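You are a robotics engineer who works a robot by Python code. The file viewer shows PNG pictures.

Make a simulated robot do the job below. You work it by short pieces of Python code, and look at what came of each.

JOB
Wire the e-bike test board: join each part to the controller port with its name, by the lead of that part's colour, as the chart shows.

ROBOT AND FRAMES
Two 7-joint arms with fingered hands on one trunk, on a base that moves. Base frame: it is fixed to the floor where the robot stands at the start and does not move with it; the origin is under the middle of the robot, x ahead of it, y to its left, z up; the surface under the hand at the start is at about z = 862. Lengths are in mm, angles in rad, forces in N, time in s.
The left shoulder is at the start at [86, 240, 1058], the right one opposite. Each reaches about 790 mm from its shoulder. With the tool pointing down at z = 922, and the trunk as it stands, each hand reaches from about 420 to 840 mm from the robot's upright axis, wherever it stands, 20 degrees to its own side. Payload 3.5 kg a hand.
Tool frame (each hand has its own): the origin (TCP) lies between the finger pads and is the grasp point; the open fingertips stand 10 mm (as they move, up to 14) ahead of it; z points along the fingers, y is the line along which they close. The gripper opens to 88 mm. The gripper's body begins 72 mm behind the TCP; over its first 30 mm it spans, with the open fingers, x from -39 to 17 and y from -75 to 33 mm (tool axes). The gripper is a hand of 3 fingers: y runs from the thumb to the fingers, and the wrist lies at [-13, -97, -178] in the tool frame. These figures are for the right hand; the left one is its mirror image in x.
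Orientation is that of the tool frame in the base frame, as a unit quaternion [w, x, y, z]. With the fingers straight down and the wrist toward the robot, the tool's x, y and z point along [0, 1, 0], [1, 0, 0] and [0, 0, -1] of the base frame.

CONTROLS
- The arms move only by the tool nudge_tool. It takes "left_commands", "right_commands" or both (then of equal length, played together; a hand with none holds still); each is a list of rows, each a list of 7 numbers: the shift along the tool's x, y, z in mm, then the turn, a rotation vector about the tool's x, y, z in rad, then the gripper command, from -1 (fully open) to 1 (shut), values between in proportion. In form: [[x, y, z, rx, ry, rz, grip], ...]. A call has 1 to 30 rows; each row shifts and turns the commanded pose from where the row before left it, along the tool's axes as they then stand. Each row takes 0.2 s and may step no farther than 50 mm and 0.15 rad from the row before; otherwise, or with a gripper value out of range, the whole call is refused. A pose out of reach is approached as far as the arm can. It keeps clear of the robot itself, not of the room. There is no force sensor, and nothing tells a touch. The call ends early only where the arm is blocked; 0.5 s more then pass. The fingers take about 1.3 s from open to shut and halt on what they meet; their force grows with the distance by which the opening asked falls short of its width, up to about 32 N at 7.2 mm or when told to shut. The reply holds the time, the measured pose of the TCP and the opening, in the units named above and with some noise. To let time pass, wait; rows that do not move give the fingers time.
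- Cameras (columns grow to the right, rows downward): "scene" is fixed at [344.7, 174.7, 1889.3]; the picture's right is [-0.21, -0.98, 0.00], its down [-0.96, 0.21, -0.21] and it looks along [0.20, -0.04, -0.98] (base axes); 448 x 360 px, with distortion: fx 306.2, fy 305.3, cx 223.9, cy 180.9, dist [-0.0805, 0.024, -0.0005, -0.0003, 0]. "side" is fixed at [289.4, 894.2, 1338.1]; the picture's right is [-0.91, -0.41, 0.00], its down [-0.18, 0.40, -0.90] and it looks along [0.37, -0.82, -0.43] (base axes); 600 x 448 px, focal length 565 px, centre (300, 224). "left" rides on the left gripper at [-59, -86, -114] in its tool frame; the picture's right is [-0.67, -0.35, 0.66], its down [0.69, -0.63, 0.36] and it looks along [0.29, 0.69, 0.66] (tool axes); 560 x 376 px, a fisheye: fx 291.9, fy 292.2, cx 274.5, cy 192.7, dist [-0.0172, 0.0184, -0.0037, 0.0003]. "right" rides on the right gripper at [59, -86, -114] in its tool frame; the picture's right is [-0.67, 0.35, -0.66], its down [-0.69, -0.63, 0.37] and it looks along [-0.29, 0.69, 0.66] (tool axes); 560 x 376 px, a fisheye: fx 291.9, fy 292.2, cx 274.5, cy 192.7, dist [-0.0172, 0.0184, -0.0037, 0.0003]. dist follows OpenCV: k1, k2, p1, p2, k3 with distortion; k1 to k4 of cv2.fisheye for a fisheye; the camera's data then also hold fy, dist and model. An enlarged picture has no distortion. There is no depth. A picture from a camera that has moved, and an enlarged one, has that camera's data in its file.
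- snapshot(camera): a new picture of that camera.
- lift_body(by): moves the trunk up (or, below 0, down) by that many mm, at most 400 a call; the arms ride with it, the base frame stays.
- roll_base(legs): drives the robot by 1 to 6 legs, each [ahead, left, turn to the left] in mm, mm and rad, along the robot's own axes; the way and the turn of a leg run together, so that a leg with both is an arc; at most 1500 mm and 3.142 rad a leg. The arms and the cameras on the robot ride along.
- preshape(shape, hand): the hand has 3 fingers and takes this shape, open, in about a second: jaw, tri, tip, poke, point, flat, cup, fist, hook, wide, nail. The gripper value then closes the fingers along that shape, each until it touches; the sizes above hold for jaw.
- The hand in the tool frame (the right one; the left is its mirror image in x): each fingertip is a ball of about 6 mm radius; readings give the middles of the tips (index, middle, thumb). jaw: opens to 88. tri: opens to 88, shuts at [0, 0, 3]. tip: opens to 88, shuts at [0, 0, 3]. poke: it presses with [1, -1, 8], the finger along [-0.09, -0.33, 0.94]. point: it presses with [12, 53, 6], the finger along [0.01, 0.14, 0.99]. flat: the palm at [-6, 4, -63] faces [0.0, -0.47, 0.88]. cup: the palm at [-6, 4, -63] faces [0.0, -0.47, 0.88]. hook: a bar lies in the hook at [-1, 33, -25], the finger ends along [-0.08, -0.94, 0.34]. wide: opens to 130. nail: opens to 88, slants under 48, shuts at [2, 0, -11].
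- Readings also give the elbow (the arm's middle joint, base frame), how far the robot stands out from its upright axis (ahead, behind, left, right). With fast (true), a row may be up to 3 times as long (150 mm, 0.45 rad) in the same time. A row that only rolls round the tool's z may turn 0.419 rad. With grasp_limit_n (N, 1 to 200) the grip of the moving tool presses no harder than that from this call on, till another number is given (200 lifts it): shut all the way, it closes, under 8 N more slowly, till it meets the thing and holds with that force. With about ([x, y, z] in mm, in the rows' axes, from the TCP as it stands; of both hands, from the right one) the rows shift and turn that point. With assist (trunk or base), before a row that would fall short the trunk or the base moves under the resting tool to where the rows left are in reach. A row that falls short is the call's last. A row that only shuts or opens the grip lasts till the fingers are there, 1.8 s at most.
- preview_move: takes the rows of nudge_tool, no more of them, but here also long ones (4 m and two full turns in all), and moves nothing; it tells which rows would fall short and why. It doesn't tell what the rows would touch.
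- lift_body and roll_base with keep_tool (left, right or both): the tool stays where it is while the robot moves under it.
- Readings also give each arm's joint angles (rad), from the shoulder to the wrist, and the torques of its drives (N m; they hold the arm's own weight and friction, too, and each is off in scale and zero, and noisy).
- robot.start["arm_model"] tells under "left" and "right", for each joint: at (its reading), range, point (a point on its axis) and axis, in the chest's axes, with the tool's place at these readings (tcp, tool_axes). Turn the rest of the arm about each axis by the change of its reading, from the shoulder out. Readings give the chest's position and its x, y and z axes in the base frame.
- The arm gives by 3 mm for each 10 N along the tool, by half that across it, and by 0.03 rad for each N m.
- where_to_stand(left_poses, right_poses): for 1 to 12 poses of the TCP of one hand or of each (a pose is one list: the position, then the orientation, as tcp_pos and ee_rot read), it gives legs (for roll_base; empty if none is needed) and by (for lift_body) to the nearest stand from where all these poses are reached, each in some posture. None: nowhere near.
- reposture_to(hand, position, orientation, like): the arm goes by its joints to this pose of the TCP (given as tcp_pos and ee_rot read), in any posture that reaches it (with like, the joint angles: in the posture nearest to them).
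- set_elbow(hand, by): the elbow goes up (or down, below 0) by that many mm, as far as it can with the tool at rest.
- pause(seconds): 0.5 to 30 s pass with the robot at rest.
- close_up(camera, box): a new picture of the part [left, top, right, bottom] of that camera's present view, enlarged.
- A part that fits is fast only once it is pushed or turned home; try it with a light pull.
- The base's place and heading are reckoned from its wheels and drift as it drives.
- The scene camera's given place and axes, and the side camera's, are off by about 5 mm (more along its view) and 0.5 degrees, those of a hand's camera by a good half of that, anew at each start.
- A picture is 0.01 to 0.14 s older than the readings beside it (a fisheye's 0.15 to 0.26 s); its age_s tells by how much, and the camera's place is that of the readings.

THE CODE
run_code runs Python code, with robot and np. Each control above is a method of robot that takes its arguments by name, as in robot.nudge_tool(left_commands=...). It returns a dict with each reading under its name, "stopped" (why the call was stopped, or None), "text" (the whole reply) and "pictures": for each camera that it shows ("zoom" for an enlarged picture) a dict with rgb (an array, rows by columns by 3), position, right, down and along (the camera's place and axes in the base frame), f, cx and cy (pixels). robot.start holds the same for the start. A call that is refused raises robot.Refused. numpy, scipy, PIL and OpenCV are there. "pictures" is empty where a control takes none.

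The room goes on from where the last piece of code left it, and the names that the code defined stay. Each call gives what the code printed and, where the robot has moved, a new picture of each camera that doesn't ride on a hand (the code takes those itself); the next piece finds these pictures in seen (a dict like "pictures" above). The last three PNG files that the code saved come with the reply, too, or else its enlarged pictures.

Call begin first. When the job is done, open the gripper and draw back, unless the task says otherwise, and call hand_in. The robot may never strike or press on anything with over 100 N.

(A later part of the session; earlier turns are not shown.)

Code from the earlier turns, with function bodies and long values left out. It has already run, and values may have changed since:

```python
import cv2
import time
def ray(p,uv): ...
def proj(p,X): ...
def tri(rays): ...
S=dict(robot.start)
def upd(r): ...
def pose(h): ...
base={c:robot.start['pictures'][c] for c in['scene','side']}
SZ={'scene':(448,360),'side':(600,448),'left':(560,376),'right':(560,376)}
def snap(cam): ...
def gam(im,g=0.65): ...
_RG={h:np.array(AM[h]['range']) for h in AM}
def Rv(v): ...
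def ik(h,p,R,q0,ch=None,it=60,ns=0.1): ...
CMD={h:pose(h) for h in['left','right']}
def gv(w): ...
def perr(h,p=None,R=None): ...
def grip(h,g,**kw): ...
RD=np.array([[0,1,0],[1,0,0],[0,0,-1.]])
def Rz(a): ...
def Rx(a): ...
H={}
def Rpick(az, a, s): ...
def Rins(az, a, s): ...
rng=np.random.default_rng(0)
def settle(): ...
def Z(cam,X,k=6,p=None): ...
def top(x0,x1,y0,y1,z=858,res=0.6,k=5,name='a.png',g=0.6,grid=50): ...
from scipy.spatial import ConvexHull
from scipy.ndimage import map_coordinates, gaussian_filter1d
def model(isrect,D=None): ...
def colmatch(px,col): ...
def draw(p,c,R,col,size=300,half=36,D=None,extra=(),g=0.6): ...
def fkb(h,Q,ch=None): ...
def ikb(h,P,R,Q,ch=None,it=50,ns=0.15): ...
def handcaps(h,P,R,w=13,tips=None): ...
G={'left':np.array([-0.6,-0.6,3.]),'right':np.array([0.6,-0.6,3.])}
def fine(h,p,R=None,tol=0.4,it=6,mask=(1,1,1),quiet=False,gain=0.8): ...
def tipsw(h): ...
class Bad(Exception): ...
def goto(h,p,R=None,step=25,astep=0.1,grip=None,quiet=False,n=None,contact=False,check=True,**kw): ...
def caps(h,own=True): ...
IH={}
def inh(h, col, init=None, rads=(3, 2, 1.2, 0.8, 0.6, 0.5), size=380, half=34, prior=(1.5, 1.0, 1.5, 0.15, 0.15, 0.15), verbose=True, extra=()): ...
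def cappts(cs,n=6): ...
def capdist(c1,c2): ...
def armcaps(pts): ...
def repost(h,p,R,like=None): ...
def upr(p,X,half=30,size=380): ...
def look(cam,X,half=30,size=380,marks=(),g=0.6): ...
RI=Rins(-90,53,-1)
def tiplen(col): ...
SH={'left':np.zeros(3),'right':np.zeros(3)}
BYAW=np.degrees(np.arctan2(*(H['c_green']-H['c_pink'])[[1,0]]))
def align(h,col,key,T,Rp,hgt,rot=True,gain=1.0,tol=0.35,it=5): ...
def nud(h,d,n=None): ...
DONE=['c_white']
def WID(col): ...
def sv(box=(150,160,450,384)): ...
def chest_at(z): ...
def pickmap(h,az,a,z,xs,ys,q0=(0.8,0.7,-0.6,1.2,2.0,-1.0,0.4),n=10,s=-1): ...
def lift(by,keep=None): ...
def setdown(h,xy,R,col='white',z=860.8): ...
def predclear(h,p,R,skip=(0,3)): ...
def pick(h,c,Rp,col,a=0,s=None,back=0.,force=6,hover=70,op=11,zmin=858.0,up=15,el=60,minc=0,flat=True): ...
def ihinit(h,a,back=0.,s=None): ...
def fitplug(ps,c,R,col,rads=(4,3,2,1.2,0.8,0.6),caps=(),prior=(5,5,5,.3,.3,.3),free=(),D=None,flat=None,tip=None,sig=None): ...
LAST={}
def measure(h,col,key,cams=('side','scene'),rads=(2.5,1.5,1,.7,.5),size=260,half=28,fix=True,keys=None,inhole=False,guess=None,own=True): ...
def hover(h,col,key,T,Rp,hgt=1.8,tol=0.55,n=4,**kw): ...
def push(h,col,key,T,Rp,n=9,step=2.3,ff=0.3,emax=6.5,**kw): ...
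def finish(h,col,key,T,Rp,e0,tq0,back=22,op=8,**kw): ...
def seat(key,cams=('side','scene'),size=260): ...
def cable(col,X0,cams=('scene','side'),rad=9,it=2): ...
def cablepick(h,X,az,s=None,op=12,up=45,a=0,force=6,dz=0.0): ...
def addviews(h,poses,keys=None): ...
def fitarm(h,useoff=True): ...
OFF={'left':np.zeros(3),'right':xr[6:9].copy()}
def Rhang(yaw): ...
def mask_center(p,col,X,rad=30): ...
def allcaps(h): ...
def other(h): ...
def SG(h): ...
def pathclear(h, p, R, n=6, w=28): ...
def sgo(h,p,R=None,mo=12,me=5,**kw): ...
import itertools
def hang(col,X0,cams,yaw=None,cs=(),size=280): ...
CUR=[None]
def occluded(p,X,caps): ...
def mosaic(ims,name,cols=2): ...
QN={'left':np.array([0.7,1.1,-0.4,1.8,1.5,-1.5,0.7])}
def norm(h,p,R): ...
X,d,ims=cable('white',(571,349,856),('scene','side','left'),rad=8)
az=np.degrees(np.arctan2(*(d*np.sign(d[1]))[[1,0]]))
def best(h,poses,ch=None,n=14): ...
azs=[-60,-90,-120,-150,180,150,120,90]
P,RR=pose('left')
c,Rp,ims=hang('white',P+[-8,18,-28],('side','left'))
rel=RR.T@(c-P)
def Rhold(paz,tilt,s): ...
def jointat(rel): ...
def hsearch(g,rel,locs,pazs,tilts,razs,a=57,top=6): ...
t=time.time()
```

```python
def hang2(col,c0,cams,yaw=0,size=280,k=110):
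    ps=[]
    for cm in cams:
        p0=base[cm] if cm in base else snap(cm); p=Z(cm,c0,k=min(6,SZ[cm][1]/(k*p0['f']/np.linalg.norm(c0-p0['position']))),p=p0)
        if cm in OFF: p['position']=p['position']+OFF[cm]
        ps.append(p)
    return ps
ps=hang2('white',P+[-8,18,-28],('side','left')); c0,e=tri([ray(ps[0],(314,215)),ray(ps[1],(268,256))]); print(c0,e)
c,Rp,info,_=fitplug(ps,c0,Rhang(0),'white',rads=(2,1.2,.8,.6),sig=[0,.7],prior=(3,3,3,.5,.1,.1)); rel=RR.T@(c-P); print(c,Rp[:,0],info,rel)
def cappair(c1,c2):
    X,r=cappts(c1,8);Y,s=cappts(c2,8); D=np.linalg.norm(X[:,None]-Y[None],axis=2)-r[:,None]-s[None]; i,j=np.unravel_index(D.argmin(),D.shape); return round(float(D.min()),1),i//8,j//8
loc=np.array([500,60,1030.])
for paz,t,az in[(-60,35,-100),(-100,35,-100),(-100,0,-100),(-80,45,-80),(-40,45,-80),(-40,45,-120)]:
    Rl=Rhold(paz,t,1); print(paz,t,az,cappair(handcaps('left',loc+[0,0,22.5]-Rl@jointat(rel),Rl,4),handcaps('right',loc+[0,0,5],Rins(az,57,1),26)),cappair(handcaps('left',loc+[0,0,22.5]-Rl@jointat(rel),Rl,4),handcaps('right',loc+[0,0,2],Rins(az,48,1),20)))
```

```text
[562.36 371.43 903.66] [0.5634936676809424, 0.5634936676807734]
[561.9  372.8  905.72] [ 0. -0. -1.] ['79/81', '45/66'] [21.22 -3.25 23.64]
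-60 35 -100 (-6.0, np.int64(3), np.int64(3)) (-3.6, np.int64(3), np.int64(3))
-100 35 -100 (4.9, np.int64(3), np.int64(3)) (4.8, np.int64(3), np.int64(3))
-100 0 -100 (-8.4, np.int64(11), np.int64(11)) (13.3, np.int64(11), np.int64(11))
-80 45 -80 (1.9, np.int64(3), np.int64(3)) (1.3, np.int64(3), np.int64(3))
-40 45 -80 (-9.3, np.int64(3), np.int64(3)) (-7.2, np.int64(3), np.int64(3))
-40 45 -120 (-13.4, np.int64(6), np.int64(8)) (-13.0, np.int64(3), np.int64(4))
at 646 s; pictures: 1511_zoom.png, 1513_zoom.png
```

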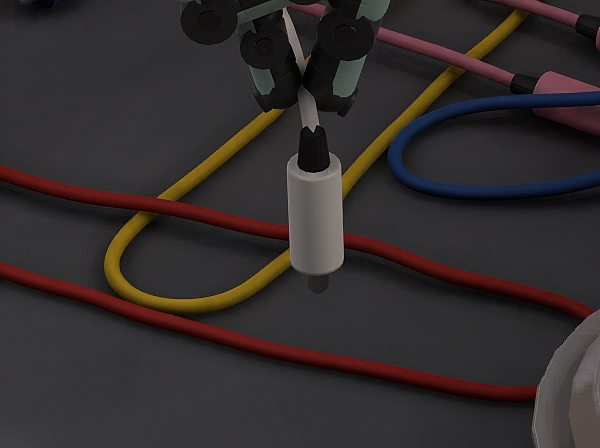

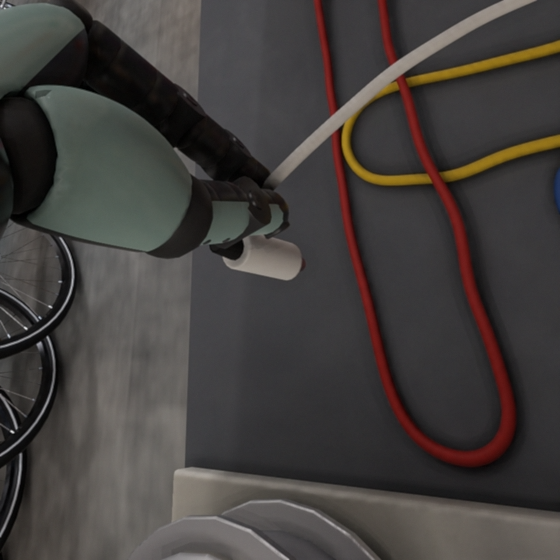

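```python
def Rhold(paz,tilt,s,roll=0): return Rpick(paz,tilt,s)@Rx(roll)
def hsearch(g,rel,locs,pazs,tilts,razs,rolls=(0,),a=52,top=6,back=3,mm=0.25):
    r=other(g); s=1 if rel[0]>0 else -1; out=[]; j=jointat(rel)
    Lp=[(loc,paz,t,ro) for loc in locs for paz in pazs for t in tilts for ro in rolls]; Ls=[(np.array(loc)+[0,0,22.5]-Rhold(paz,t,s,ro)@j,Rhold(paz,t,s,ro)) for loc,paz,t,ro in Lp]; mL,QL=best(g,Ls,n=6)
    Rp_=[(loc,az) for loc in locs for az in razs]; Rs=[(np.array(loc,float)+[0,0,back]-Rins(az,a,SG(r))@G[r],Rins(az,a,SG(r))) for loc,az in Rp_]; mR,QR=best(r,Rs,n=8)
    pL=fkb(g,QL)[2]; pR=fkb(r,QR)[2]; cr=[handcaps(r,*Rs[k],24)+armcaps(pR[k]) for k in range(len(Rs))]
    for i,l in enumerate(Lp):
        if mL[i]<mm: continue
        cl=handcaps(g,*Ls[i],2)+armcaps(pL[i])
        for k,rr in enumerate(Rp_):
            if rr[0]!=l[0] or mR[k]<mm: continue
            d=cappair(cl,cr[k]); out.append((min(d[0],18)+10*min(mL[i],mR[k],0.6),[float(x) for x in d],l,rr[1],round(float(mL[i]),2),round(float(mR[k]),2),QL[i],QR[k],Ls[i]))
    out.sort(key=lambda o:-o[0])
    for o in out[:top]: print(o[1:6],o[6].round(1),o[7].round(1))
    return out
o=hsearch('left',rel,[(500,60,1030),(440,100,1040),(430,30,1060)],[-120,-100,-80,-60,-40],[-10,0,12],[-150,-130,-110,-90,-70],rolls=(-30,0,30),top=8)
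```

```text
([13.6, 0.0, 0.0], ((500, 60, 1030), -120, -10, 30), -90, 0.39, 0.72) [ 1.7  0.7 -1.3  1.5  2.5 -2.3 -1.6] [ 1.6  0.3 -1.3  0.8 -1.4  2.1 -0.1]
([12.8, 3.0, 3.0], ((440, 100, 1040), -80, 12, 30), -70, 0.45, 0.59) [ 1.4  1.  -1.   2.   2.4 -1.9 -1.1] [ 1.8  0.2 -1.5  0.7 -1.3  2.3 -0.5]
([12.8, 3.0, 3.0], ((430, 30, 1060), -80, 12, 30), -70, 0.44, 0.71) [ 1.5  0.8 -1.   1.9  2.4 -2.  -0.9] [ 1.8  0.5 -1.5  1.1 -1.3  2.2 -0.4]
([13.6, 0.0, 0.0], ((440, 100, 1040), -120, -10, 30), -90, 0.35, 0.83) [ 1.8  0.9 -1.4  1.9  2.5 -2.1 -1.6] [ 1.7  0.4 -1.5  1.1 -1.   1.7  0.2]
([12.8, 3.0, 3.0], ((500, 60, 1030), -100, 12, 30), -90, 0.4, 0.72) [ 1.4  0.7 -0.9  1.6  2.5 -2.2 -1.4] [ 1.6  0.3 -1.3  0.8 -1.4  2.1 -0.1]
([12.8, 3.0, 3.0], ((440, 100, 1040), -100, 12, 30), -90, 0.35, 0.83) [ 1.5  1.  -1.2  1.9  2.5 -1.9 -1.5] [ 1.7  0.4 -1.5  1.1 -1.   1.7  0.2]
([13.6, 0.0, 0.0], ((440, 100, 1040), -100, -10, 30), -70, 0.26, 0.59) [ 1.7  0.9 -1.3  1.8  2.6 -2.2 -1.2] [ 1.8  0.2 -1.5  0.7 -1.3  2.3 -0.5]
([12.8, 3.0, 3.0], ((430, 30, 1060), -100, 12, 30), -90, 0.34, 0.97) [ 1.5  0.8 -1.   1.8  2.5 -2.  -1.3] [ 1.5  0.6 -1.   1.4 -1.4  1.9  0.3]
at 646 s; pictures: none, as the robot has not moved
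```

```python
Pl,Rl=o[4][8]; print(o[4][2:4],Pl)
print(sgo('left',(560,300,1040),Rhold(80,0,1),step=15))
print(sgo('left',(540,220,1070),Rhold(0,0,1,10),step=15))
print(sgo('left',(520,140,1060),Rhold(-55,5,1,20),step=15))
print(sgo('left',Pl,Rl,step=15)); print(S['left_joint angles'])
loc=np.array([500,60,1030.]); Rr=Rins(-90,52,1); grip('right',gv(26))
print(sgo('right',(420,-130,1080),Rins(-160,60,1))); print(sgo('right',loc-70*Rr[:,2]+[0,-10,0],Rr)); settle(); print(S['right_joint angles'])
def hang(col,X0,cams,yaw=None,cs=(),size=280,inits=None,k=110):
    X0=np.array(X0,float); ps=hang2(col,X0,cams,k=k)
    rs=[ray(p,u) for p,u in[(p,mask_center(p,col,X0)) for p in ps] if u is not None]; inits=list(inits or [X0])
    for sub in list(itertools.combinations(rs,2))+[[r] for r in rs]:
        A_=0.003*np.eye(3); b_=A_@X0
        for o,d in sub: M=np.eye(3)-np.outer(d,d); A_=A_+M; b_=b_+M@o
        c=np.linalg.solve(A_,b_)
        if all(np.linalg.norm(c-x)>3 for x in inits): inits.append(c)
    best_=None
    for p in ps: p['f32']=cv2.GaussianBlur(p['rgb'].astype(np.float32),(0,0),0.8)
    for c in inits:
      for y in ([yaw] if yaw is not None else [0,45,90,135] if col in('blue','red') else [0]):
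        q=[dict(p) for p in ps]; cc,Rp,info,_=fitplug(q,c,Rhang(y),col,rads=(4,3,2,1.2,.8,.6),caps=cs,prior=(4,4,4,.5,.03,.03),sig=[0 if cm in base else 0.7 for cm in cams]); n=sum(int(i.split('/')[0]) for i in info)
        if best_ is None or n>best_[0]: best_=(n,cc,Rp,info,q)
    n,c,Rp,info,q=best_; LAST['moved']={p['cam']:p.get('moved',np.zeros(3)) for p in q}; LAST['info']=info
    print('hang',c.round(1),'lean',np.degrees(Rp[:2,0]).round(1),'yaw %.1f'%(np.degrees(np.arctan2(Rp[1,1],Rp[0,1]))%180),info,[np.round(p.get('moved',0),1) for p in q if p['cam'] in OFF])
    return c,Rp,[draw(upr(p,c,55,int(size*1.2)),c,Rp,col,size,45) for p in q]
c,Rp,ims=hang('white',loc,('right','left','side','scene')); mosaic(ims,'a.png',4)
```

```text
(((500, 60, 1030), -100, 12, 30), -90) [ 500.25   80.89 1047.46]
(349.3, 97.2)
(303.2, 159.2)
(216.7, 122.9)
(188.6, 104.4)
[1.316, 0.63, -0.723, 1.571, 2.498, -2.449, -1.229]
(177.2, 160.5)
(57.6, 93.5)
[1.593, 0.506, -1.066, 0.937, -1.59, 2.217, -0.117]
hang [ 503.3   61.7 1029.7] lean [ 0.2 -1. ] yaw 180.0 ['66/90', '28/59', '53/88', '5/53'] [array([-0.1,  0.1,  0.3]), array([ 2.7, -0.4, -0.3])]
at 666 s; pictures: scene, side, a.png
```

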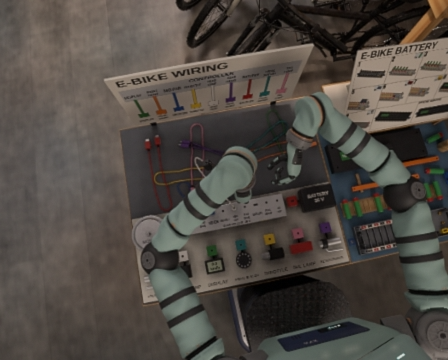

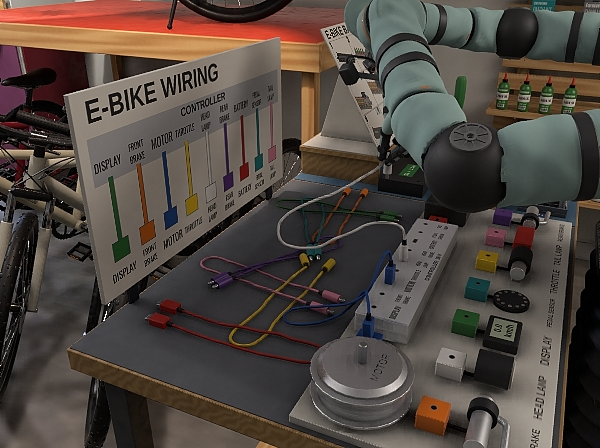

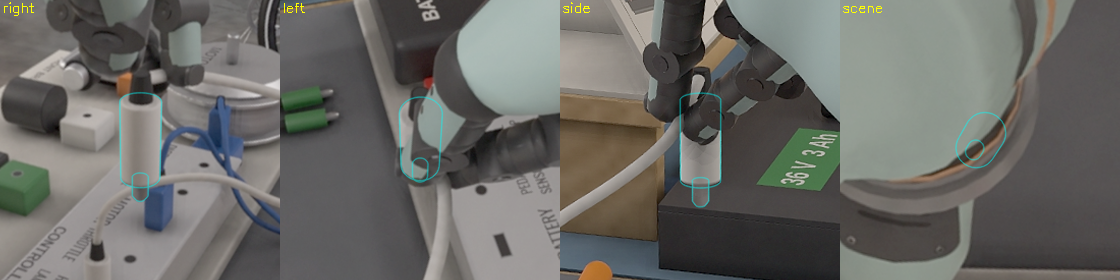

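```python
def lat(h):
    ct,Rt=IH[h]; d=Rt[:,0]; u=np.cross([0,1,0],d)*(1 if h=='left' else -1); u/=np.linalg.norm(u); e=ct-G[h]; return float(e@u),float(e@d),float(e[1])
def around(h,col,c,Rp,R,back=3,cams=('side',)):
    zt=R[:,2].copy(); zt[2]=0; zt/=np.linalg.norm(zt); off=OFF[h]+LAST['moved'].get(h,0); tgt=c-off+[0,0,back]-R@G[h]
    print(sgo(h,tgt-zt*28,R,mo=6,step=12)); fine(h,tgt-zt*16,tol=0.8,it=2,quiet=True) if False else None
    goto(h,CMD[h][0]+(tgt-zt*14-pose(h)[0]),step=6,quiet=True); settle()
    c,Rp,i1=hang(col,c,(h,)+tuple(cams),yaw=np.degrees(np.arctan2(Rp[1,1],Rp[0,1])),cs=[(a+off,b+off,r-1) for a,b,r in caps(h)]+caps(other(h)),k=80)
    off=OFF[h]+LAST['moved'].get(h,0); tgt=c-off+[0,0,back]-R@G[h]; print('clear',pathclear(h,tgt,R,n=2,w=24))
    goto(h,CMD[h][0]+(tgt-pose(h)[0]),step=5,quiet=True); fine(h,tgt,tol=0.7,it=3); settle()
    P,RR=pose(h); IH[h]=(RR.T@(c-off-P),RR.T@Rp); SH[h]=off
    return c,Rp,i1
c,Rp,i1=around('right','white',c,Rp,Rr)
i1.append(inh('right','white',size=280,extra=tipsw('right')[[0,2]],prior=(1.5,1,1.5,.05,.03,.03))); print(lat('right')); i1.append(look('side',c,35,280)); mosaic(i1,'a.png',4)
```

```text
(39.3, 111.1)
hang [ 503.1   62.3 1030.7] lean [-1.3  2.5] yaw 0.0 ['37/87', '56/91'] [array([-0.6,  0.1,  1.1])]
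clear (12.5, 120.2)
fine [2.3, 0.3] [-0.25  0.23 -0.04] cmd off [-0.27  1.58 -1.78]
in tool [ 3.2 -0.5  4.7] a=55.9 side=4.0 tip [15.7  1.  23.2] ['61/82'] w 24.5 | world dir [-0.06  0.07 -0.99]
(-1.1599314916093668, 2.8326507046434033, 0.06881471152175189)
at 671 s; pictures: scene, side, a.png
```

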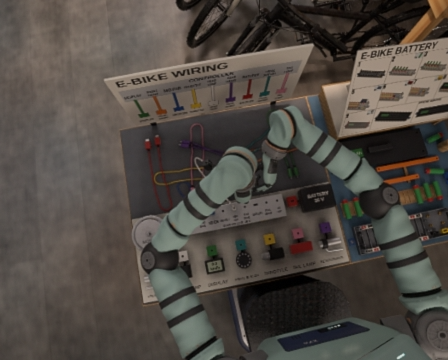

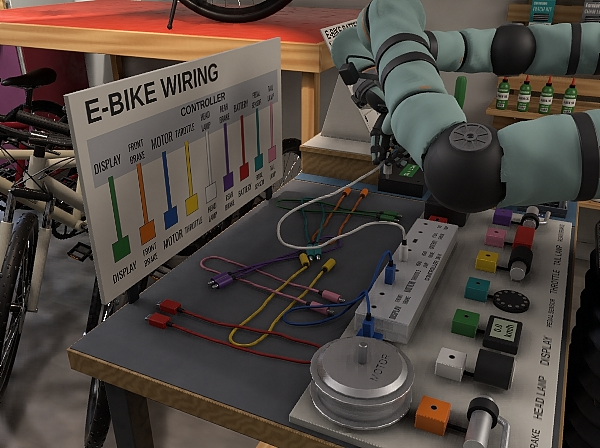

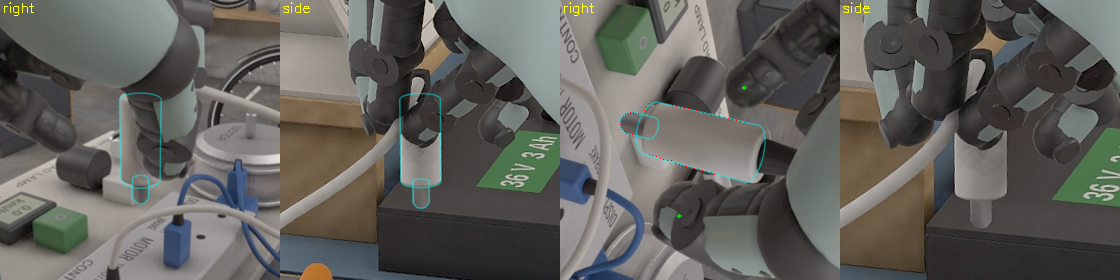

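```python
def takeover(h,col,force=7,f2=12):
    g=other(h); grip(h,1,grasp_limit_n=force); upd(robot.pause(seconds=1)); ims=[inh(h,col,size=280,prior=(1.5,.4,1.5,.1,.05,.1))]; print('lat',np.round(lat(h),1))
    if S[h+'_grip_width']<4 or abs(lat(h)[0])>3: raise Bad('poor grasp')
    grip(g,gv(22)); settle(); P,RR=pose(g); away=P-pose(h)[0]; away[2]=0; away/=np.linalg.norm(away)
    goto(g,CMD[g][0]-35*RR[:,2]+15*away,step=8,quiet=True); grip(h,1,grasp_limit_n=f2); settle()
    ims.append(inh(h,col,size=280,prior=(1.5,.4,1.5,.1,.05,.1))); print('lat',np.round(lat(h),1)); return ims
ims=takeover('right','white'); P,RR=pose('right'); ims+=[look('side',P,45,280),look('left',P,45,280)]; mosaic(ims,'a.png',4)
```

```text
in tool [2.3 1.8 4. ] a=49.0 side=-0.0 tip [16.9  1.8 20.9] ['54/89'] w 7.5 | world dir [ 0.01 -0.05 -1.  ]
lat [-0.6  1.9  2.4]
in tool [1.7 1.7 3.9] a=49.7 side=-2.0 tip [16.1  0.9 20.9] ['48/89'] w 6.7 | world dir [ 0.04 -0.04 -1.  ]
lat [-0.2  1.3  2.3]
at 678 s; pictures: scene, side, a.png
```

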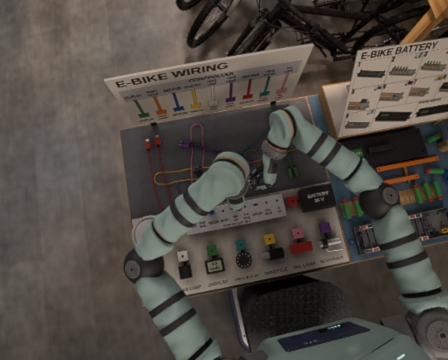

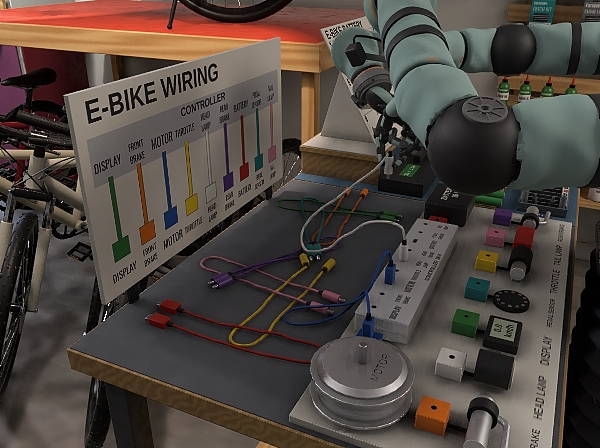

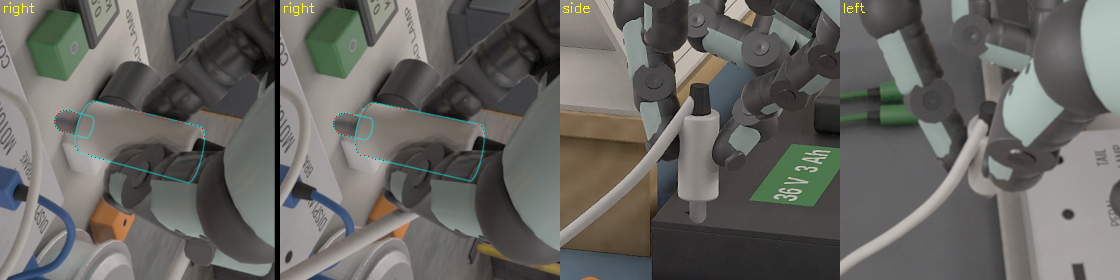

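```python
print(sgo('left',(520,190,1130),Rhold(-60,0,1,15),mo=5)); print(sgo('left',(520,380,1150),Rz(-70)@RD))
PARKL=(np.array([470,470,1180.]),Rz(-30)@RD); print(sgo('left',*PARKL))
RI=Rins(-135,50,1)
print(sgo('right',(470,100,1180),Rins(-110,50,1),step=15)); print(sgo('right',(400,130,1270),Rins(-120,50,1),step=15)); ims=[sv((280,100,580,400))]
print(sgo('right',(345,230,1150),RI,step=15)); print(sgo('right',H['p_white']+[0,0,75],RI,step=15)); settle(); print(S['right_joint angles'],predclear('right',H['p_white']+[0,0,14],RI))
ims.append(sv((280,100,580,400))); ims=[cv2.resize(i,(380,380)) for i in ims]
T,Rp,i1=measure('right','white','p_white',size=380); mosaic(ims+i1,'a.png',5)
```

```text
Traceback (most recent call last):
  File "code101", line 1, in <module>
    print(sgo('left',(520,190,1130),Rhold(-60,0,1,15),mo=5)); print(sgo('left',(520,380,1150),Rz(-70)@RD))
          ~~~^^^^^^^^^^^^^^^^^^^^^^^^^^^^^^^^^^^^^^^^^^^^^^
  File "code78", line 15, in sgo
    goto(h,p,R,quiet=True,**kw); return dm,em
    ~~~~^^^^^^^^^^^^^^^^^^^^^^^
  File "code20", line 11, in goto
    if not t.startswith('every row'): raise Bad(t)
                                      ^^^^^^^^^^^^
Bad: left hand would fall short: row 6, 7, 8 (row 6: joint 5 at its end (1 is at the shoulder); short by 4.0 mm and 0.035 rad; another posture of the arm reaches the last pose; with assist the robot looks for a place from which the rows are in reach)
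left fingertips at the last pose, as now bent (base frame): [[506.0, 183.0, 1122.0], [517.0, 181.0, 1169.0], [534.0, 199.0, 1133.0]]
at 678 s; pictures: scene, side
```

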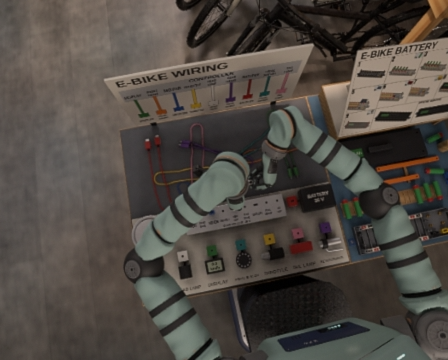

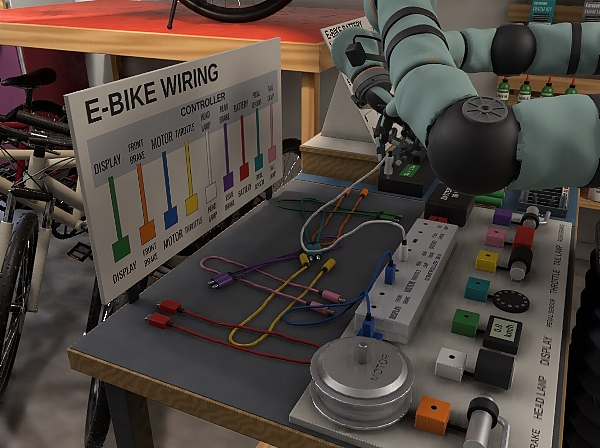

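```python
def leftout():
    print(sgo('left',(520,150,1075),Rhold(-55,5,1,20),mo=5)); print(sgo('left',(540,260,1090),Rhold(10,0,1,10))); print(sgo('left',(520,380,1130),Rz(-40)@RD)); print(sgo('left',*PARKL))
PARKL=(np.array([490,470,1180.]),Rz(-10)@RD); leftout()
RI=Rins(-135,50,1)
print(sgo('right',(470,100,1180),Rins(-110,50,1),step=15)); print(sgo('right',(400,130,1270),Rins(-120,50,1),step=15)); ims=[sv((280,100,580,400))]
print(sgo('right',(345,230,1150),RI,step=15)); print(sgo('right',H['p_white']+[0,0,75],RI,step=15)); settle(); print(S['right_joint angles'],predclear('right',H['p_white']+[0,0,14],RI))
ims.append(sv((280,100,580,400))); ims=[cv2.resize(i,(360,360)) for i in ims]
T,Rp,i1=measure('right','white','p_white',size=360); mosaic(ims+i1,'a.png',5)
```

```text
(46.1, 129.0)
(79.3, 145.3)
(189.9, 196.5)
(322.3, 235.3)
(314.5, 136.6)
(262.1, 180.2)
(166.7, 190.3)
(163.5, 78.6)
[1.422, -0.04, -1.234, 1.372, -2.112, 0.824, 1.948] ([(17.6, 'm', 'parts'), (17.7, 'm', 'parts'), (19.2, 'm', 'parts')], 0.3, 0.0)
tip [ 1.5  1.3 48.7] lean [ 2.  -2.1] 62/89 47/82 21/54 a=50 ct [3.9 1.5 5.9] sh [1.2 2.4 1.8][3] w 6.7 err [ 0.1 -1.9  1.2] tq 9.5
at 699 s; pictures: scene, side, a.png
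```

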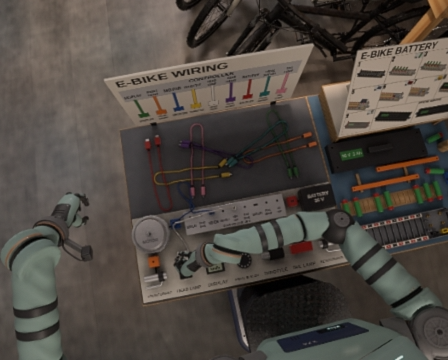

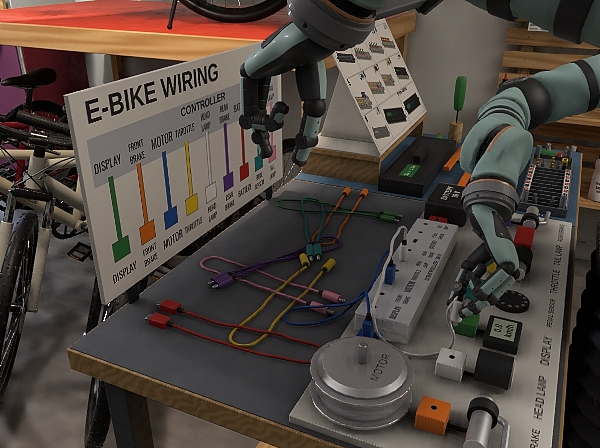

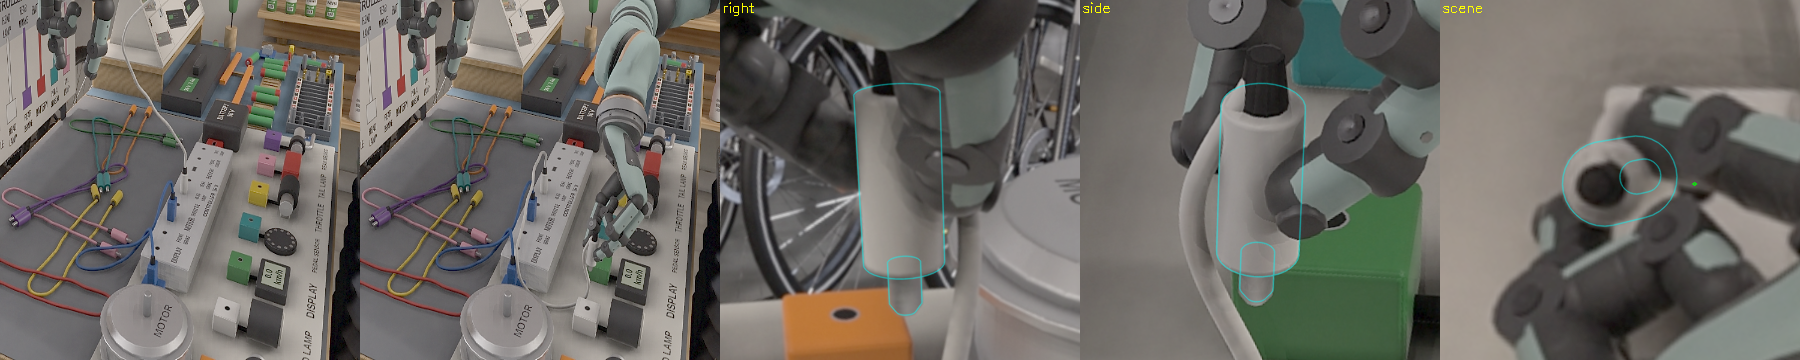

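```python
align('right','white','p_white',T,Rp,18); T,Rp,i1=measure('right','white','p_white',size=300,half=34)
align('right','white','p_white',T,Rp,6,rot=False,it=2); T,Rp,i2=measure('right','white','p_white',size=300,half=34); mosaic(i1+i2,'a.png',6)
```

```text
tip [ 0.   0.1 17.9] lean [-0.   0.6] 49/89 58/85 14/51 a=50 ct [2.6 2.9 4.8] sh [1.5 1.  0.7][2] w 6.7 err [ 1.3 -1.5  1. ] tq 10.1
tip [ 1.  -1.1  5.5] lean [-0.   0.3] 53/89 54/83 11/51 a=50 ct [3.9 1.3 4.9] sh [1.2 1.7 2.4][2] w 6.7 err [ 1.3 -0.4 -0.3] tq 9.6
at 706 s; pictures: scene, side, a.png
```

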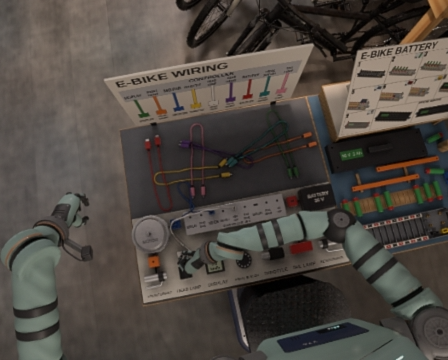

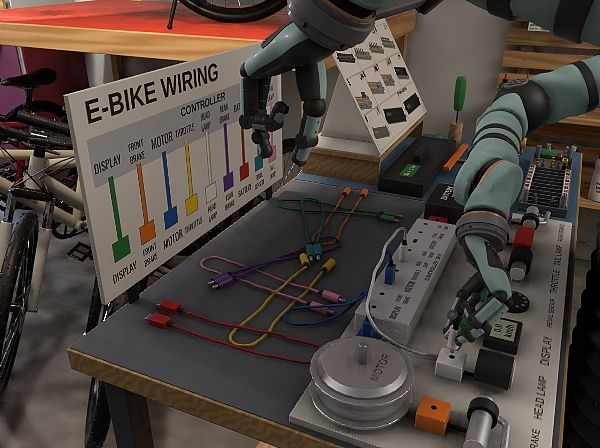

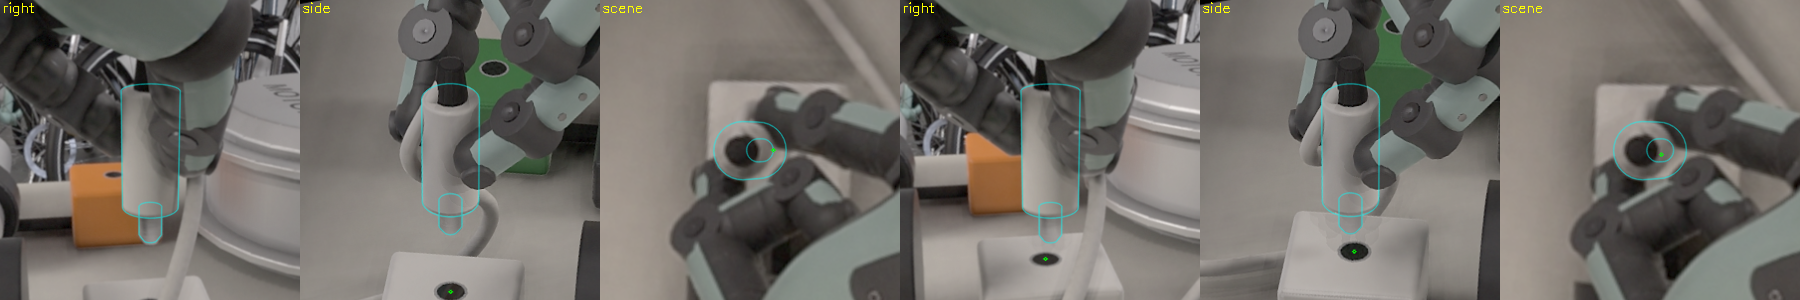

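```python
def lower(h,col,key,T,Rp,hgt=2.2,**kw):
    for i in range(3):
        e=T-H[key]
        if e[2]<hgt+1 and np.linalg.norm(e[:2])<1.1: break
        nud(h,np.r_[-0.8*e[:2],hgt-e[2]]); T,Rp,ims=measure(h,col,key,**kw)
    return T,Rp
T,Rp=lower('right','white','p_white',T,Rp); e0=perr('right')[0][2]; grip('right',1,grasp_limit_n=15)
T,Rp,al=push('right','white','p_white',T,Rp,n=10,emax=8); mosaic(al[1]+al[-1],'a.png',6)
```

```text
tip [-0.1 -0.4  2.5] lean [-0.1 -0.7] 55/89 49/83 12/52 a=49 ct [4.3 0.6 3.6] sh [2.  2.7 0.5][2] w 6.7 err [0.5 0.2 1.3] tq 9.8
tip [ 0.2  0.7 -0.3] lean [1.3 4.1] 47/85 36/87 10/47 a=54 ct [2.2 0.5 4.6] sh [0.8 1.  1. ][1] w 6.3 err [-0.4 -0.7  0.8] tq 9.7
tip [ 0.3 -2.  -2.7] lean [1.3 1. ] 56/89 51/84 9/50 a=51 ct [1.7 1.3 4. ] sh [ 1.2  0.1 -1.7][] w 6.3 err [ 0.  -1.2  1.7] tq 9.2
tip [ 0.2  0.1 -3. ] lean [-0.7  2.8] 43/86 31/86 9/48 a=51 ct [1.1 2.3 3.7] sh [ 1.9  0.1 -1.3][] w 6.4 err [-0.2 -1.5  2.6] tq 9.0
tip [ 0.  -0.1 -3.9] lean [-1.9 -1.9] 41/88 30/83 12/53 a=47 ct [0.1 0.7 4.2] sh [ 0.9  0.6 -0.2][] w 6.3 err [-1.1 -1.1  2.7] tq 8.3
tip [ 0.  -0.3 -3.7] lean [-1.2 -5.5] 40/89 32/81 9/54 a=45 ct [-0.6  2.4  4. ] sh [ 0.8  0.6 -0.4][] w 6.3 err [-0.4 -1.4  4.6] tq 8.0
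tip [ 0.  -0.3 -3.8] lean [-1.2 -5.1] 35/91 38/79 19/56 a=45 ct [0.8 3.2 4.5] sh [1.9 0.8 1.2][] w 6.3 err [-0.2 -0.8  4.9] tq 7.8
tip [-0.  -0.3 -3.1] lean [ 1.1 -8. ] 24/92 34/76 12/59 a=44 ct [-1.1  5.3  6. ] sh [1.7 1.4 2.8][] w 6.3 err [-1.  -2.3  4.4] tq 7.8
tip [-0.  -0.2 -3.1] lean [ 0.8 -8. ] 28/92 33/76 12/59 a=44 ct [0.6 3.9 5.4] sh [0.8 1.6 3.3][] w 6.3 err [-0.2  0.9  5.3] tq 7.4
tip [-0.1 -0.  -2.7] lean [ 1.9 -7.1] 31/92 32/78 17/58 a=46 ct [-1.6  6.2  6. ] sh [0.6 1.6 3.1][] w 6.4 err [-0.7 -0.8  5.6] tq 7.3
tip [-0.  -0.2 -2.6] lean [ 2.  -7.4] 24/92 35/77 12/59 a=45 ct [-3.9  6.5  6.5] sh [-0.1  1.4  1.8][] w 6.4 err [-1.7 -1.   6.4] tq 7.3
depth 2.6 of 8.5
at 718 s; pictures: scene, side, a.png
```

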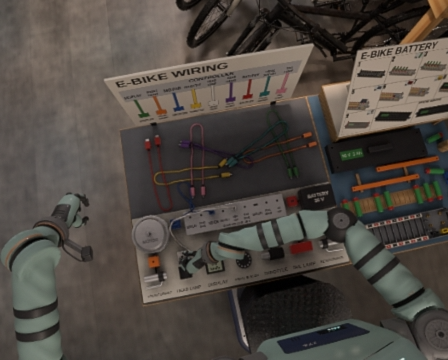

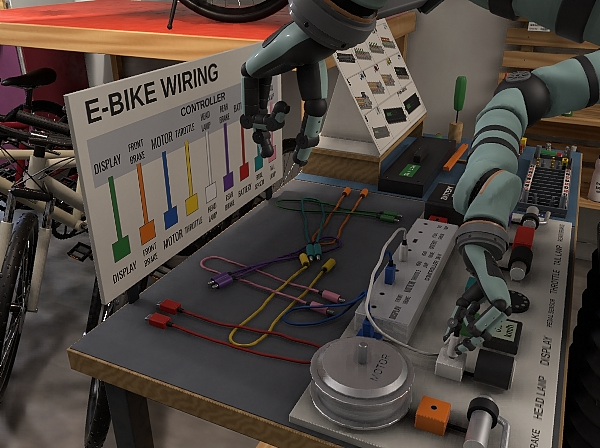

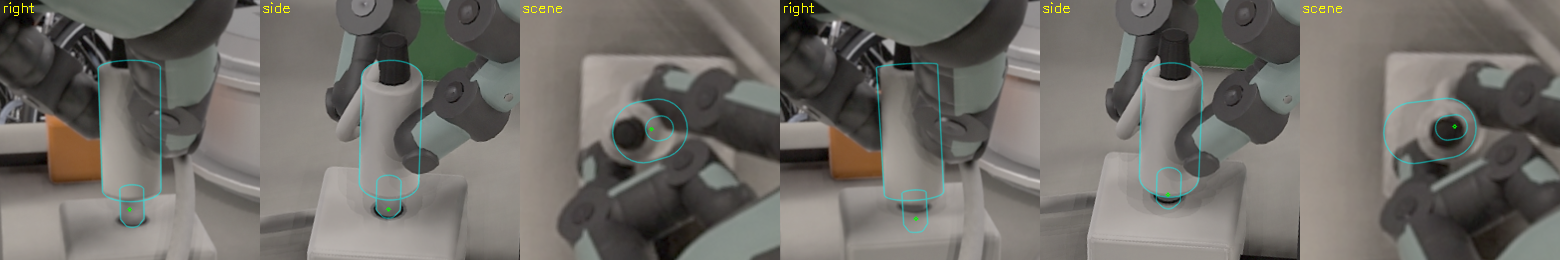

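```python
def contour(p,c,R,parts,ds=1.0):
    hulls=[];uvs=[]
    for V in parts:
        uv=proj(p,V@R.T+c); hv=ConvexHull(uv).vertices; hulls.append(hv);uvs.append(uv)
    out=[]; vd=c-p['position']; sc=p['f']/np.linalg.norm(vd); rear=(vd@R[:,0])>0.1*np.linalg.norm(vd); HP=[u[h].astype(np.float32) for u,h in zip(uvs,hulls)]
    for k in ((0,1,2) if rear and R[2,0]<-0.8 else (0,1)):
        uv=uvs[k];hv=hulls[k]; a=uv[hv]; b=np.roll(a,-1,0); L=np.linalg.norm(b-a,axis=1); cs=np.r_[0,np.cumsum(L)]
        for s in np.arange(0.3*ds*sc,cs[-1],ds*sc*(1,.7,.6)[k]):
            i=np.searchsorted(cs,s)-1; f=(s-cs[i])/L[i]; q=a[i]+f*(b[i]-a[i]); t=(b[i]-a[i])/L[i]; n=np.array([t[1],-t[0]])
            if k<2 and any(cv2.pointPolygonTest(HP[j],(float(q[0]),float(q[1])),True)>-0.6*sc for j in range(3) if j!=k): continue
            out.append((k,hv[i],hv[(i+1)%len(hv)],f,q[0],q[1],n[0],n[1]))
    return np.array(out),sc,[u[h] for u,h in zip(uvs,hulls)]
def edges(p,C,sc,col,rad,occ=None):
    if 'f32' not in p: p['f32']=cv2.GaussianBlur(p['rgb'].astype(np.float32),(0,0),0.8)
    im=p['f32']; st=max(0.5,sc*0.08); n=int((rad+1.2)*sc/st); s=np.arange(-n,n+1)*st; acc=0
    for o in(-0.35,0,0.35):
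        U=C[:,4:5]+C[:,6:7]*s+C[:,7:8]*o*sc; V=C[:,5:6]+C[:,7:8]*s-C[:,6:7]*o*sc
        acc=acc+cv2.remap(im,U.astype(np.float32),V.astype(np.float32),cv2.INTER_LINEAR,borderMode=cv2.BORDER_REPLICATE)/3
    sg=max(1.0,0.15*sc)/st; lg=np.sqrt(acc+5)*16; chroma=acc/(acc.sum(-1,keepdims=True)+15)
    dl=gaussian_filter1d(lg,sg,axis=1,order=1)*sg*2.5; G_=np.linalg.norm(dl,axis=2)
    Gc=np.linalg.norm(gaussian_filter1d(chroma,sg,axis=1,order=1),axis=2)*sg*2.5*400
    m=colmatch(acc,col); k=int(0.7*sc/st)+1; mi=np.roll(m,k,1); mo=np.roll(m,-k,1); body=(C[:,0]==0)[:,None]; rel_=(C[:,0]==2)[:,None]
    if col=='white': sco=np.where(body,np.minimum(G_,40)*(0.1+mi)*(1+G_/200),np.minimum(G_,40)*(1+G_/200))
    else: sco=np.where(body,(0.3*G_+Gc)*mi*(1.05-mo),np.minimum(G_,40)*(1+G_/200))
    dark=np.roll(np.clip((38-acc.max(-1))/10,0,1)*np.clip((14-np.ptp(acc,axis=-1))/5,0,1),k,1); sco=np.where(rel_,(np.maximum(dl.max(-1),0)+0.5*Gc)*dark,sco)
    sco=sco*np.exp(-0.5*(s/sc/rad)**2)*(np.abs(s)<=rad*sc)
    i=np.clip(sco.argmax(1),1,len(s)-2); j=np.arange(len(C)); E=(G_ if col=='white' else np.where(body|rel_,G_+0.5*Gc,G_))
    for _ in range(3): i=np.clip(i+np.where(E[j,i+1]>E[j,i],1,np.where(E[j,i-1]>E[j,i],-1,0)),1,len(s)-2)
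    a,b,c_=E[j,i-1],E[j,i],E[j,i+1]; off=np.clip(0.5*(a-c_)/np.minimum(a-2*b+c_,-1e-6),-.5,.5)
    d=s[i]+off*st; w=np.clip((sco.max(1)-3)/10,0,1)
    hh,ww=im.shape[:2]; w=w*(C[:,4]>3)*(C[:,4]<ww-4)*(C[:,5]>3)*(C[:,5]<hh-4)
    if col=='white' and p.get('cam')=='scene' and rel_.any(): w=w*rel_[:,0]
    return d,w
def draw(p,c,R,col,size=300,half=36,D=None,extra=(),g=0.6):
    parts=model(col in('blue','red'),D); C,sc,hl=contour(p,c,R,parts); u=proj(p,c)[0]; k=size/(2*half*sc)
    M=np.array([[k,0,size/2-k*u[0]],[0,k,size/2-k*u[1]]]); im=cv2.warpAffine(gam(p,g),M,(size,size),flags=cv2.INTER_AREA if k<1 else cv2.INTER_CUBIC)
    T_=lambda q:np.round((np.array(q)@M[:,:2].T+M[:,2])*16).astype(np.int32); ov=im.copy()
    for h in hl: cv2.polylines(ov,[T_(h)],True,(0,255,255),1,cv2.LINE_AA,4)
    im=cv2.addWeighted(im,0.5,ov,0.5,0)
    for X in extra: cv2.circle(im,tuple(int(v) for v in T_(proj(p,X)[0])),24,(0,255,0),1,cv2.LINE_AA,4)
    cv2.putText(im,p.get('cam',''),(2,12),0,0.45,(255,255,0),1); return im
def leanpose(key,lx,ly,dep,col,yaw=None):
    R=Rv(np.cross([0,0,-1.],np.radians([lx,ly,0])))@Rhang(BYAW if yaw is None else yaw); return H[key]+R[:,0]*(dep-tiplen(col)),R
SH['right']=np.array([1.3,1.2,0.5])
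T,Rp,i1=measure('right','white','p_white',inhole=True,guess=leanpose('p_white',1,8,4.5,'white'),fix=False,rads=(3,2,1.2,.8,.5),size=360); mosaic(i1,'a.png',3)
```

```text
tip [ 0.1  0.3 -4.6] lean [1.5 4.9] 40/140 71/144 15/92 a=54 ct [-2.9  4.1  3.5] sh [ 0.2  0.8 -1.5][] w 6.4 err [-1.7 -1.   6.4] tq 7.3
at 718 s; pictures: a.png
```

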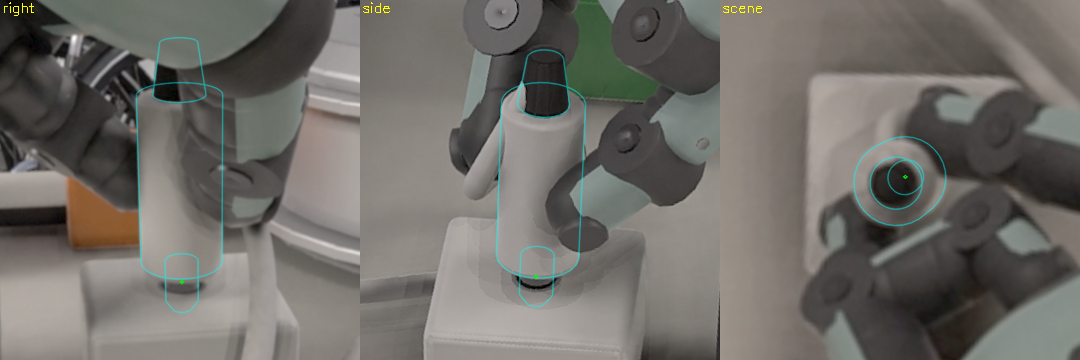

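```python
T,Rp,al=push('right','white','p_white',T,Rp,n=7,emax=4,ff=0); mosaic(al[0]+al[-1],'a.png',6)
```

```text
tip [ 0.1  0.3 -4.7] lean [1.5 3.6] 24/140 73/141 15/93 a=53 ct [0.1 4.  3.4] sh [1.9 1.3 1.3][] w 6.4 err [-2.1 -0.5  6.1] tq 7.3
tip [-0.1  0.1 -7.2] lean [-0.8  1. ] 51/144 75/140 15/95 a=50 ct [0.7 2.1 4.3] sh [0.6 1.6 1.9][] w 6.4 err [-1.7  0.3  5. ] tq 7.8
tip [-0.   0.2 -8.4] lean [-0.2  1.1] 39/144 61/140 13/95 a=50 ct [-1.2  2.5  5.1] sh [1.3 1.2 0.7][] w 6.4 err [-3.5 -1.   6.6] tq 7.2
depth 8.4 of 8.5
at 721 s; pictures: scene, side, a.png
```

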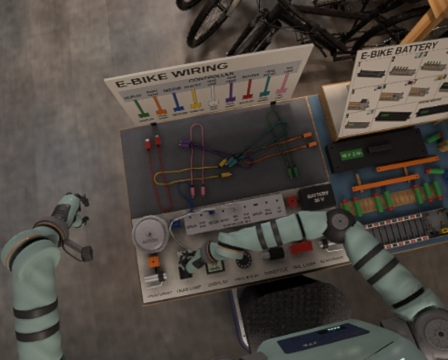

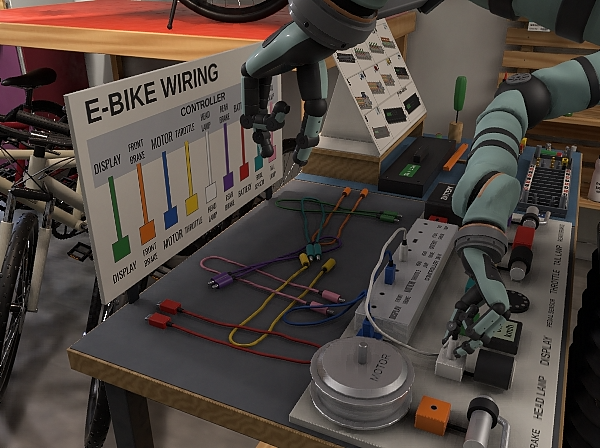

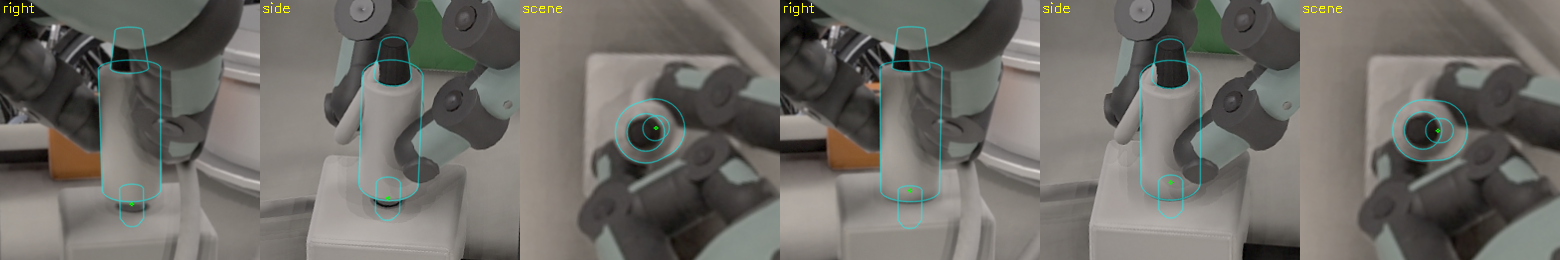

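```python
ok,ims=finish('right','white','p_white',T,Rp,e0,0,op=10); CUR[0]='p_white'
mosaic(ims+seat('p_white',('right','side','scene')),'b.png',6); CUR[0]=None
PARKR=(np.array([400,-200,1120.]),Rins(-130,60,1)); print(sgo('right',(350,150,1080),RI)); print(sgo('right',*PARKR))
_=top(280,620,0,470,res=0.6,k=4,name='a.png',z=890)
```

```text
pull test: tip [-0.1  0.4 -8.4] lean [-1.  3.] 26/140 62/141 16/93 a=51 ct [1.8 3.9 4.7] sh [1.6 1.3 1.2][] w 6.3 err [-0.1 -0.3 -1.2] tq 11.2
p_white shoulder-hole [ 0.34 -0.09  0.84] lean [-3.9  1.6] ['86/148', '101/142', '19/95']
(187.9, 91.7)
(236.7, 154.7)
at 738 s; pictures: scene, side, b.png, a.png
```

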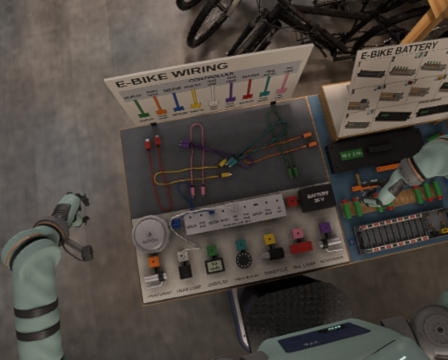

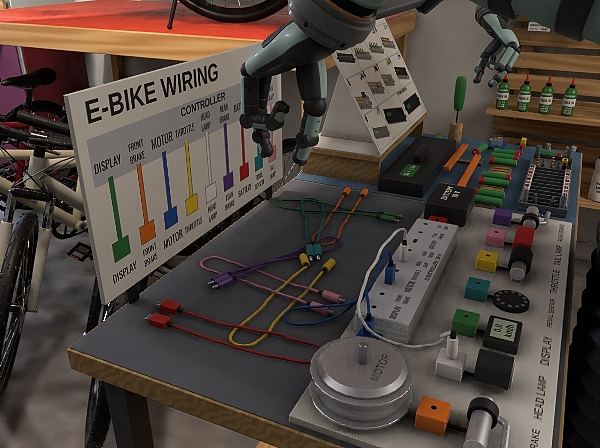

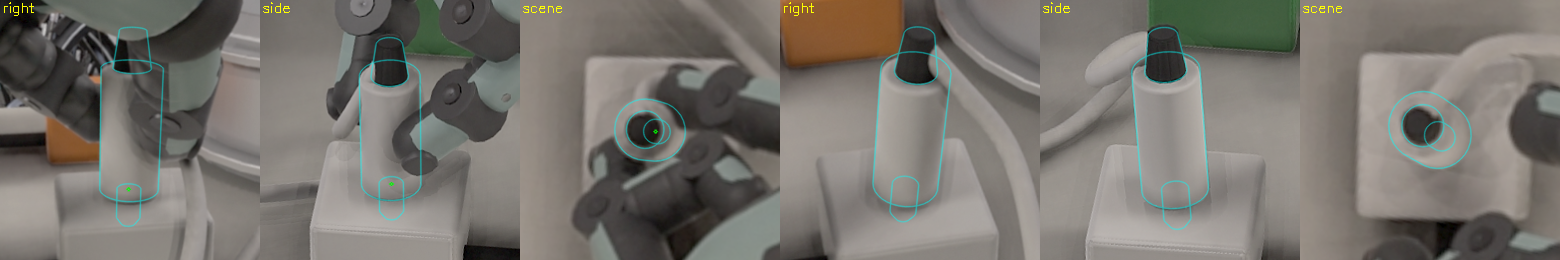

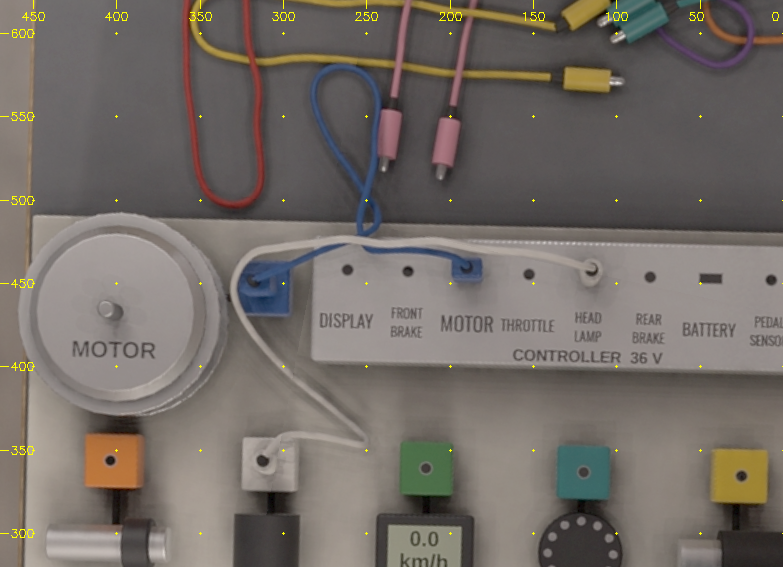

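```python
ims=[]
for k in DONE: CUR[0]=k; ims+=seat(k,('side','scene'),size=220)
CUR[0]=None; mosaic(ims,'a.png',8)
```

```text
c_white shoulder-hole [0.04 0.04 0.47] lean [-0.5 -1.3] ['85/138', '18/91']
c_blue shoulder-hole [-0.1   0.2   0.58] lean [-0.1 -1.8] ['96/141', '57/105']
p_blue shoulder-hole [-0.06  0.05  0.64] lean [-0.5 -1.8] ['71/139', '31/112']
p_white shoulder-hole [ 0.31 -0.08  0.8 ] lean [-4.   1.8] ['101/142', '18/95']
at 738 s; pictures: a.png
```

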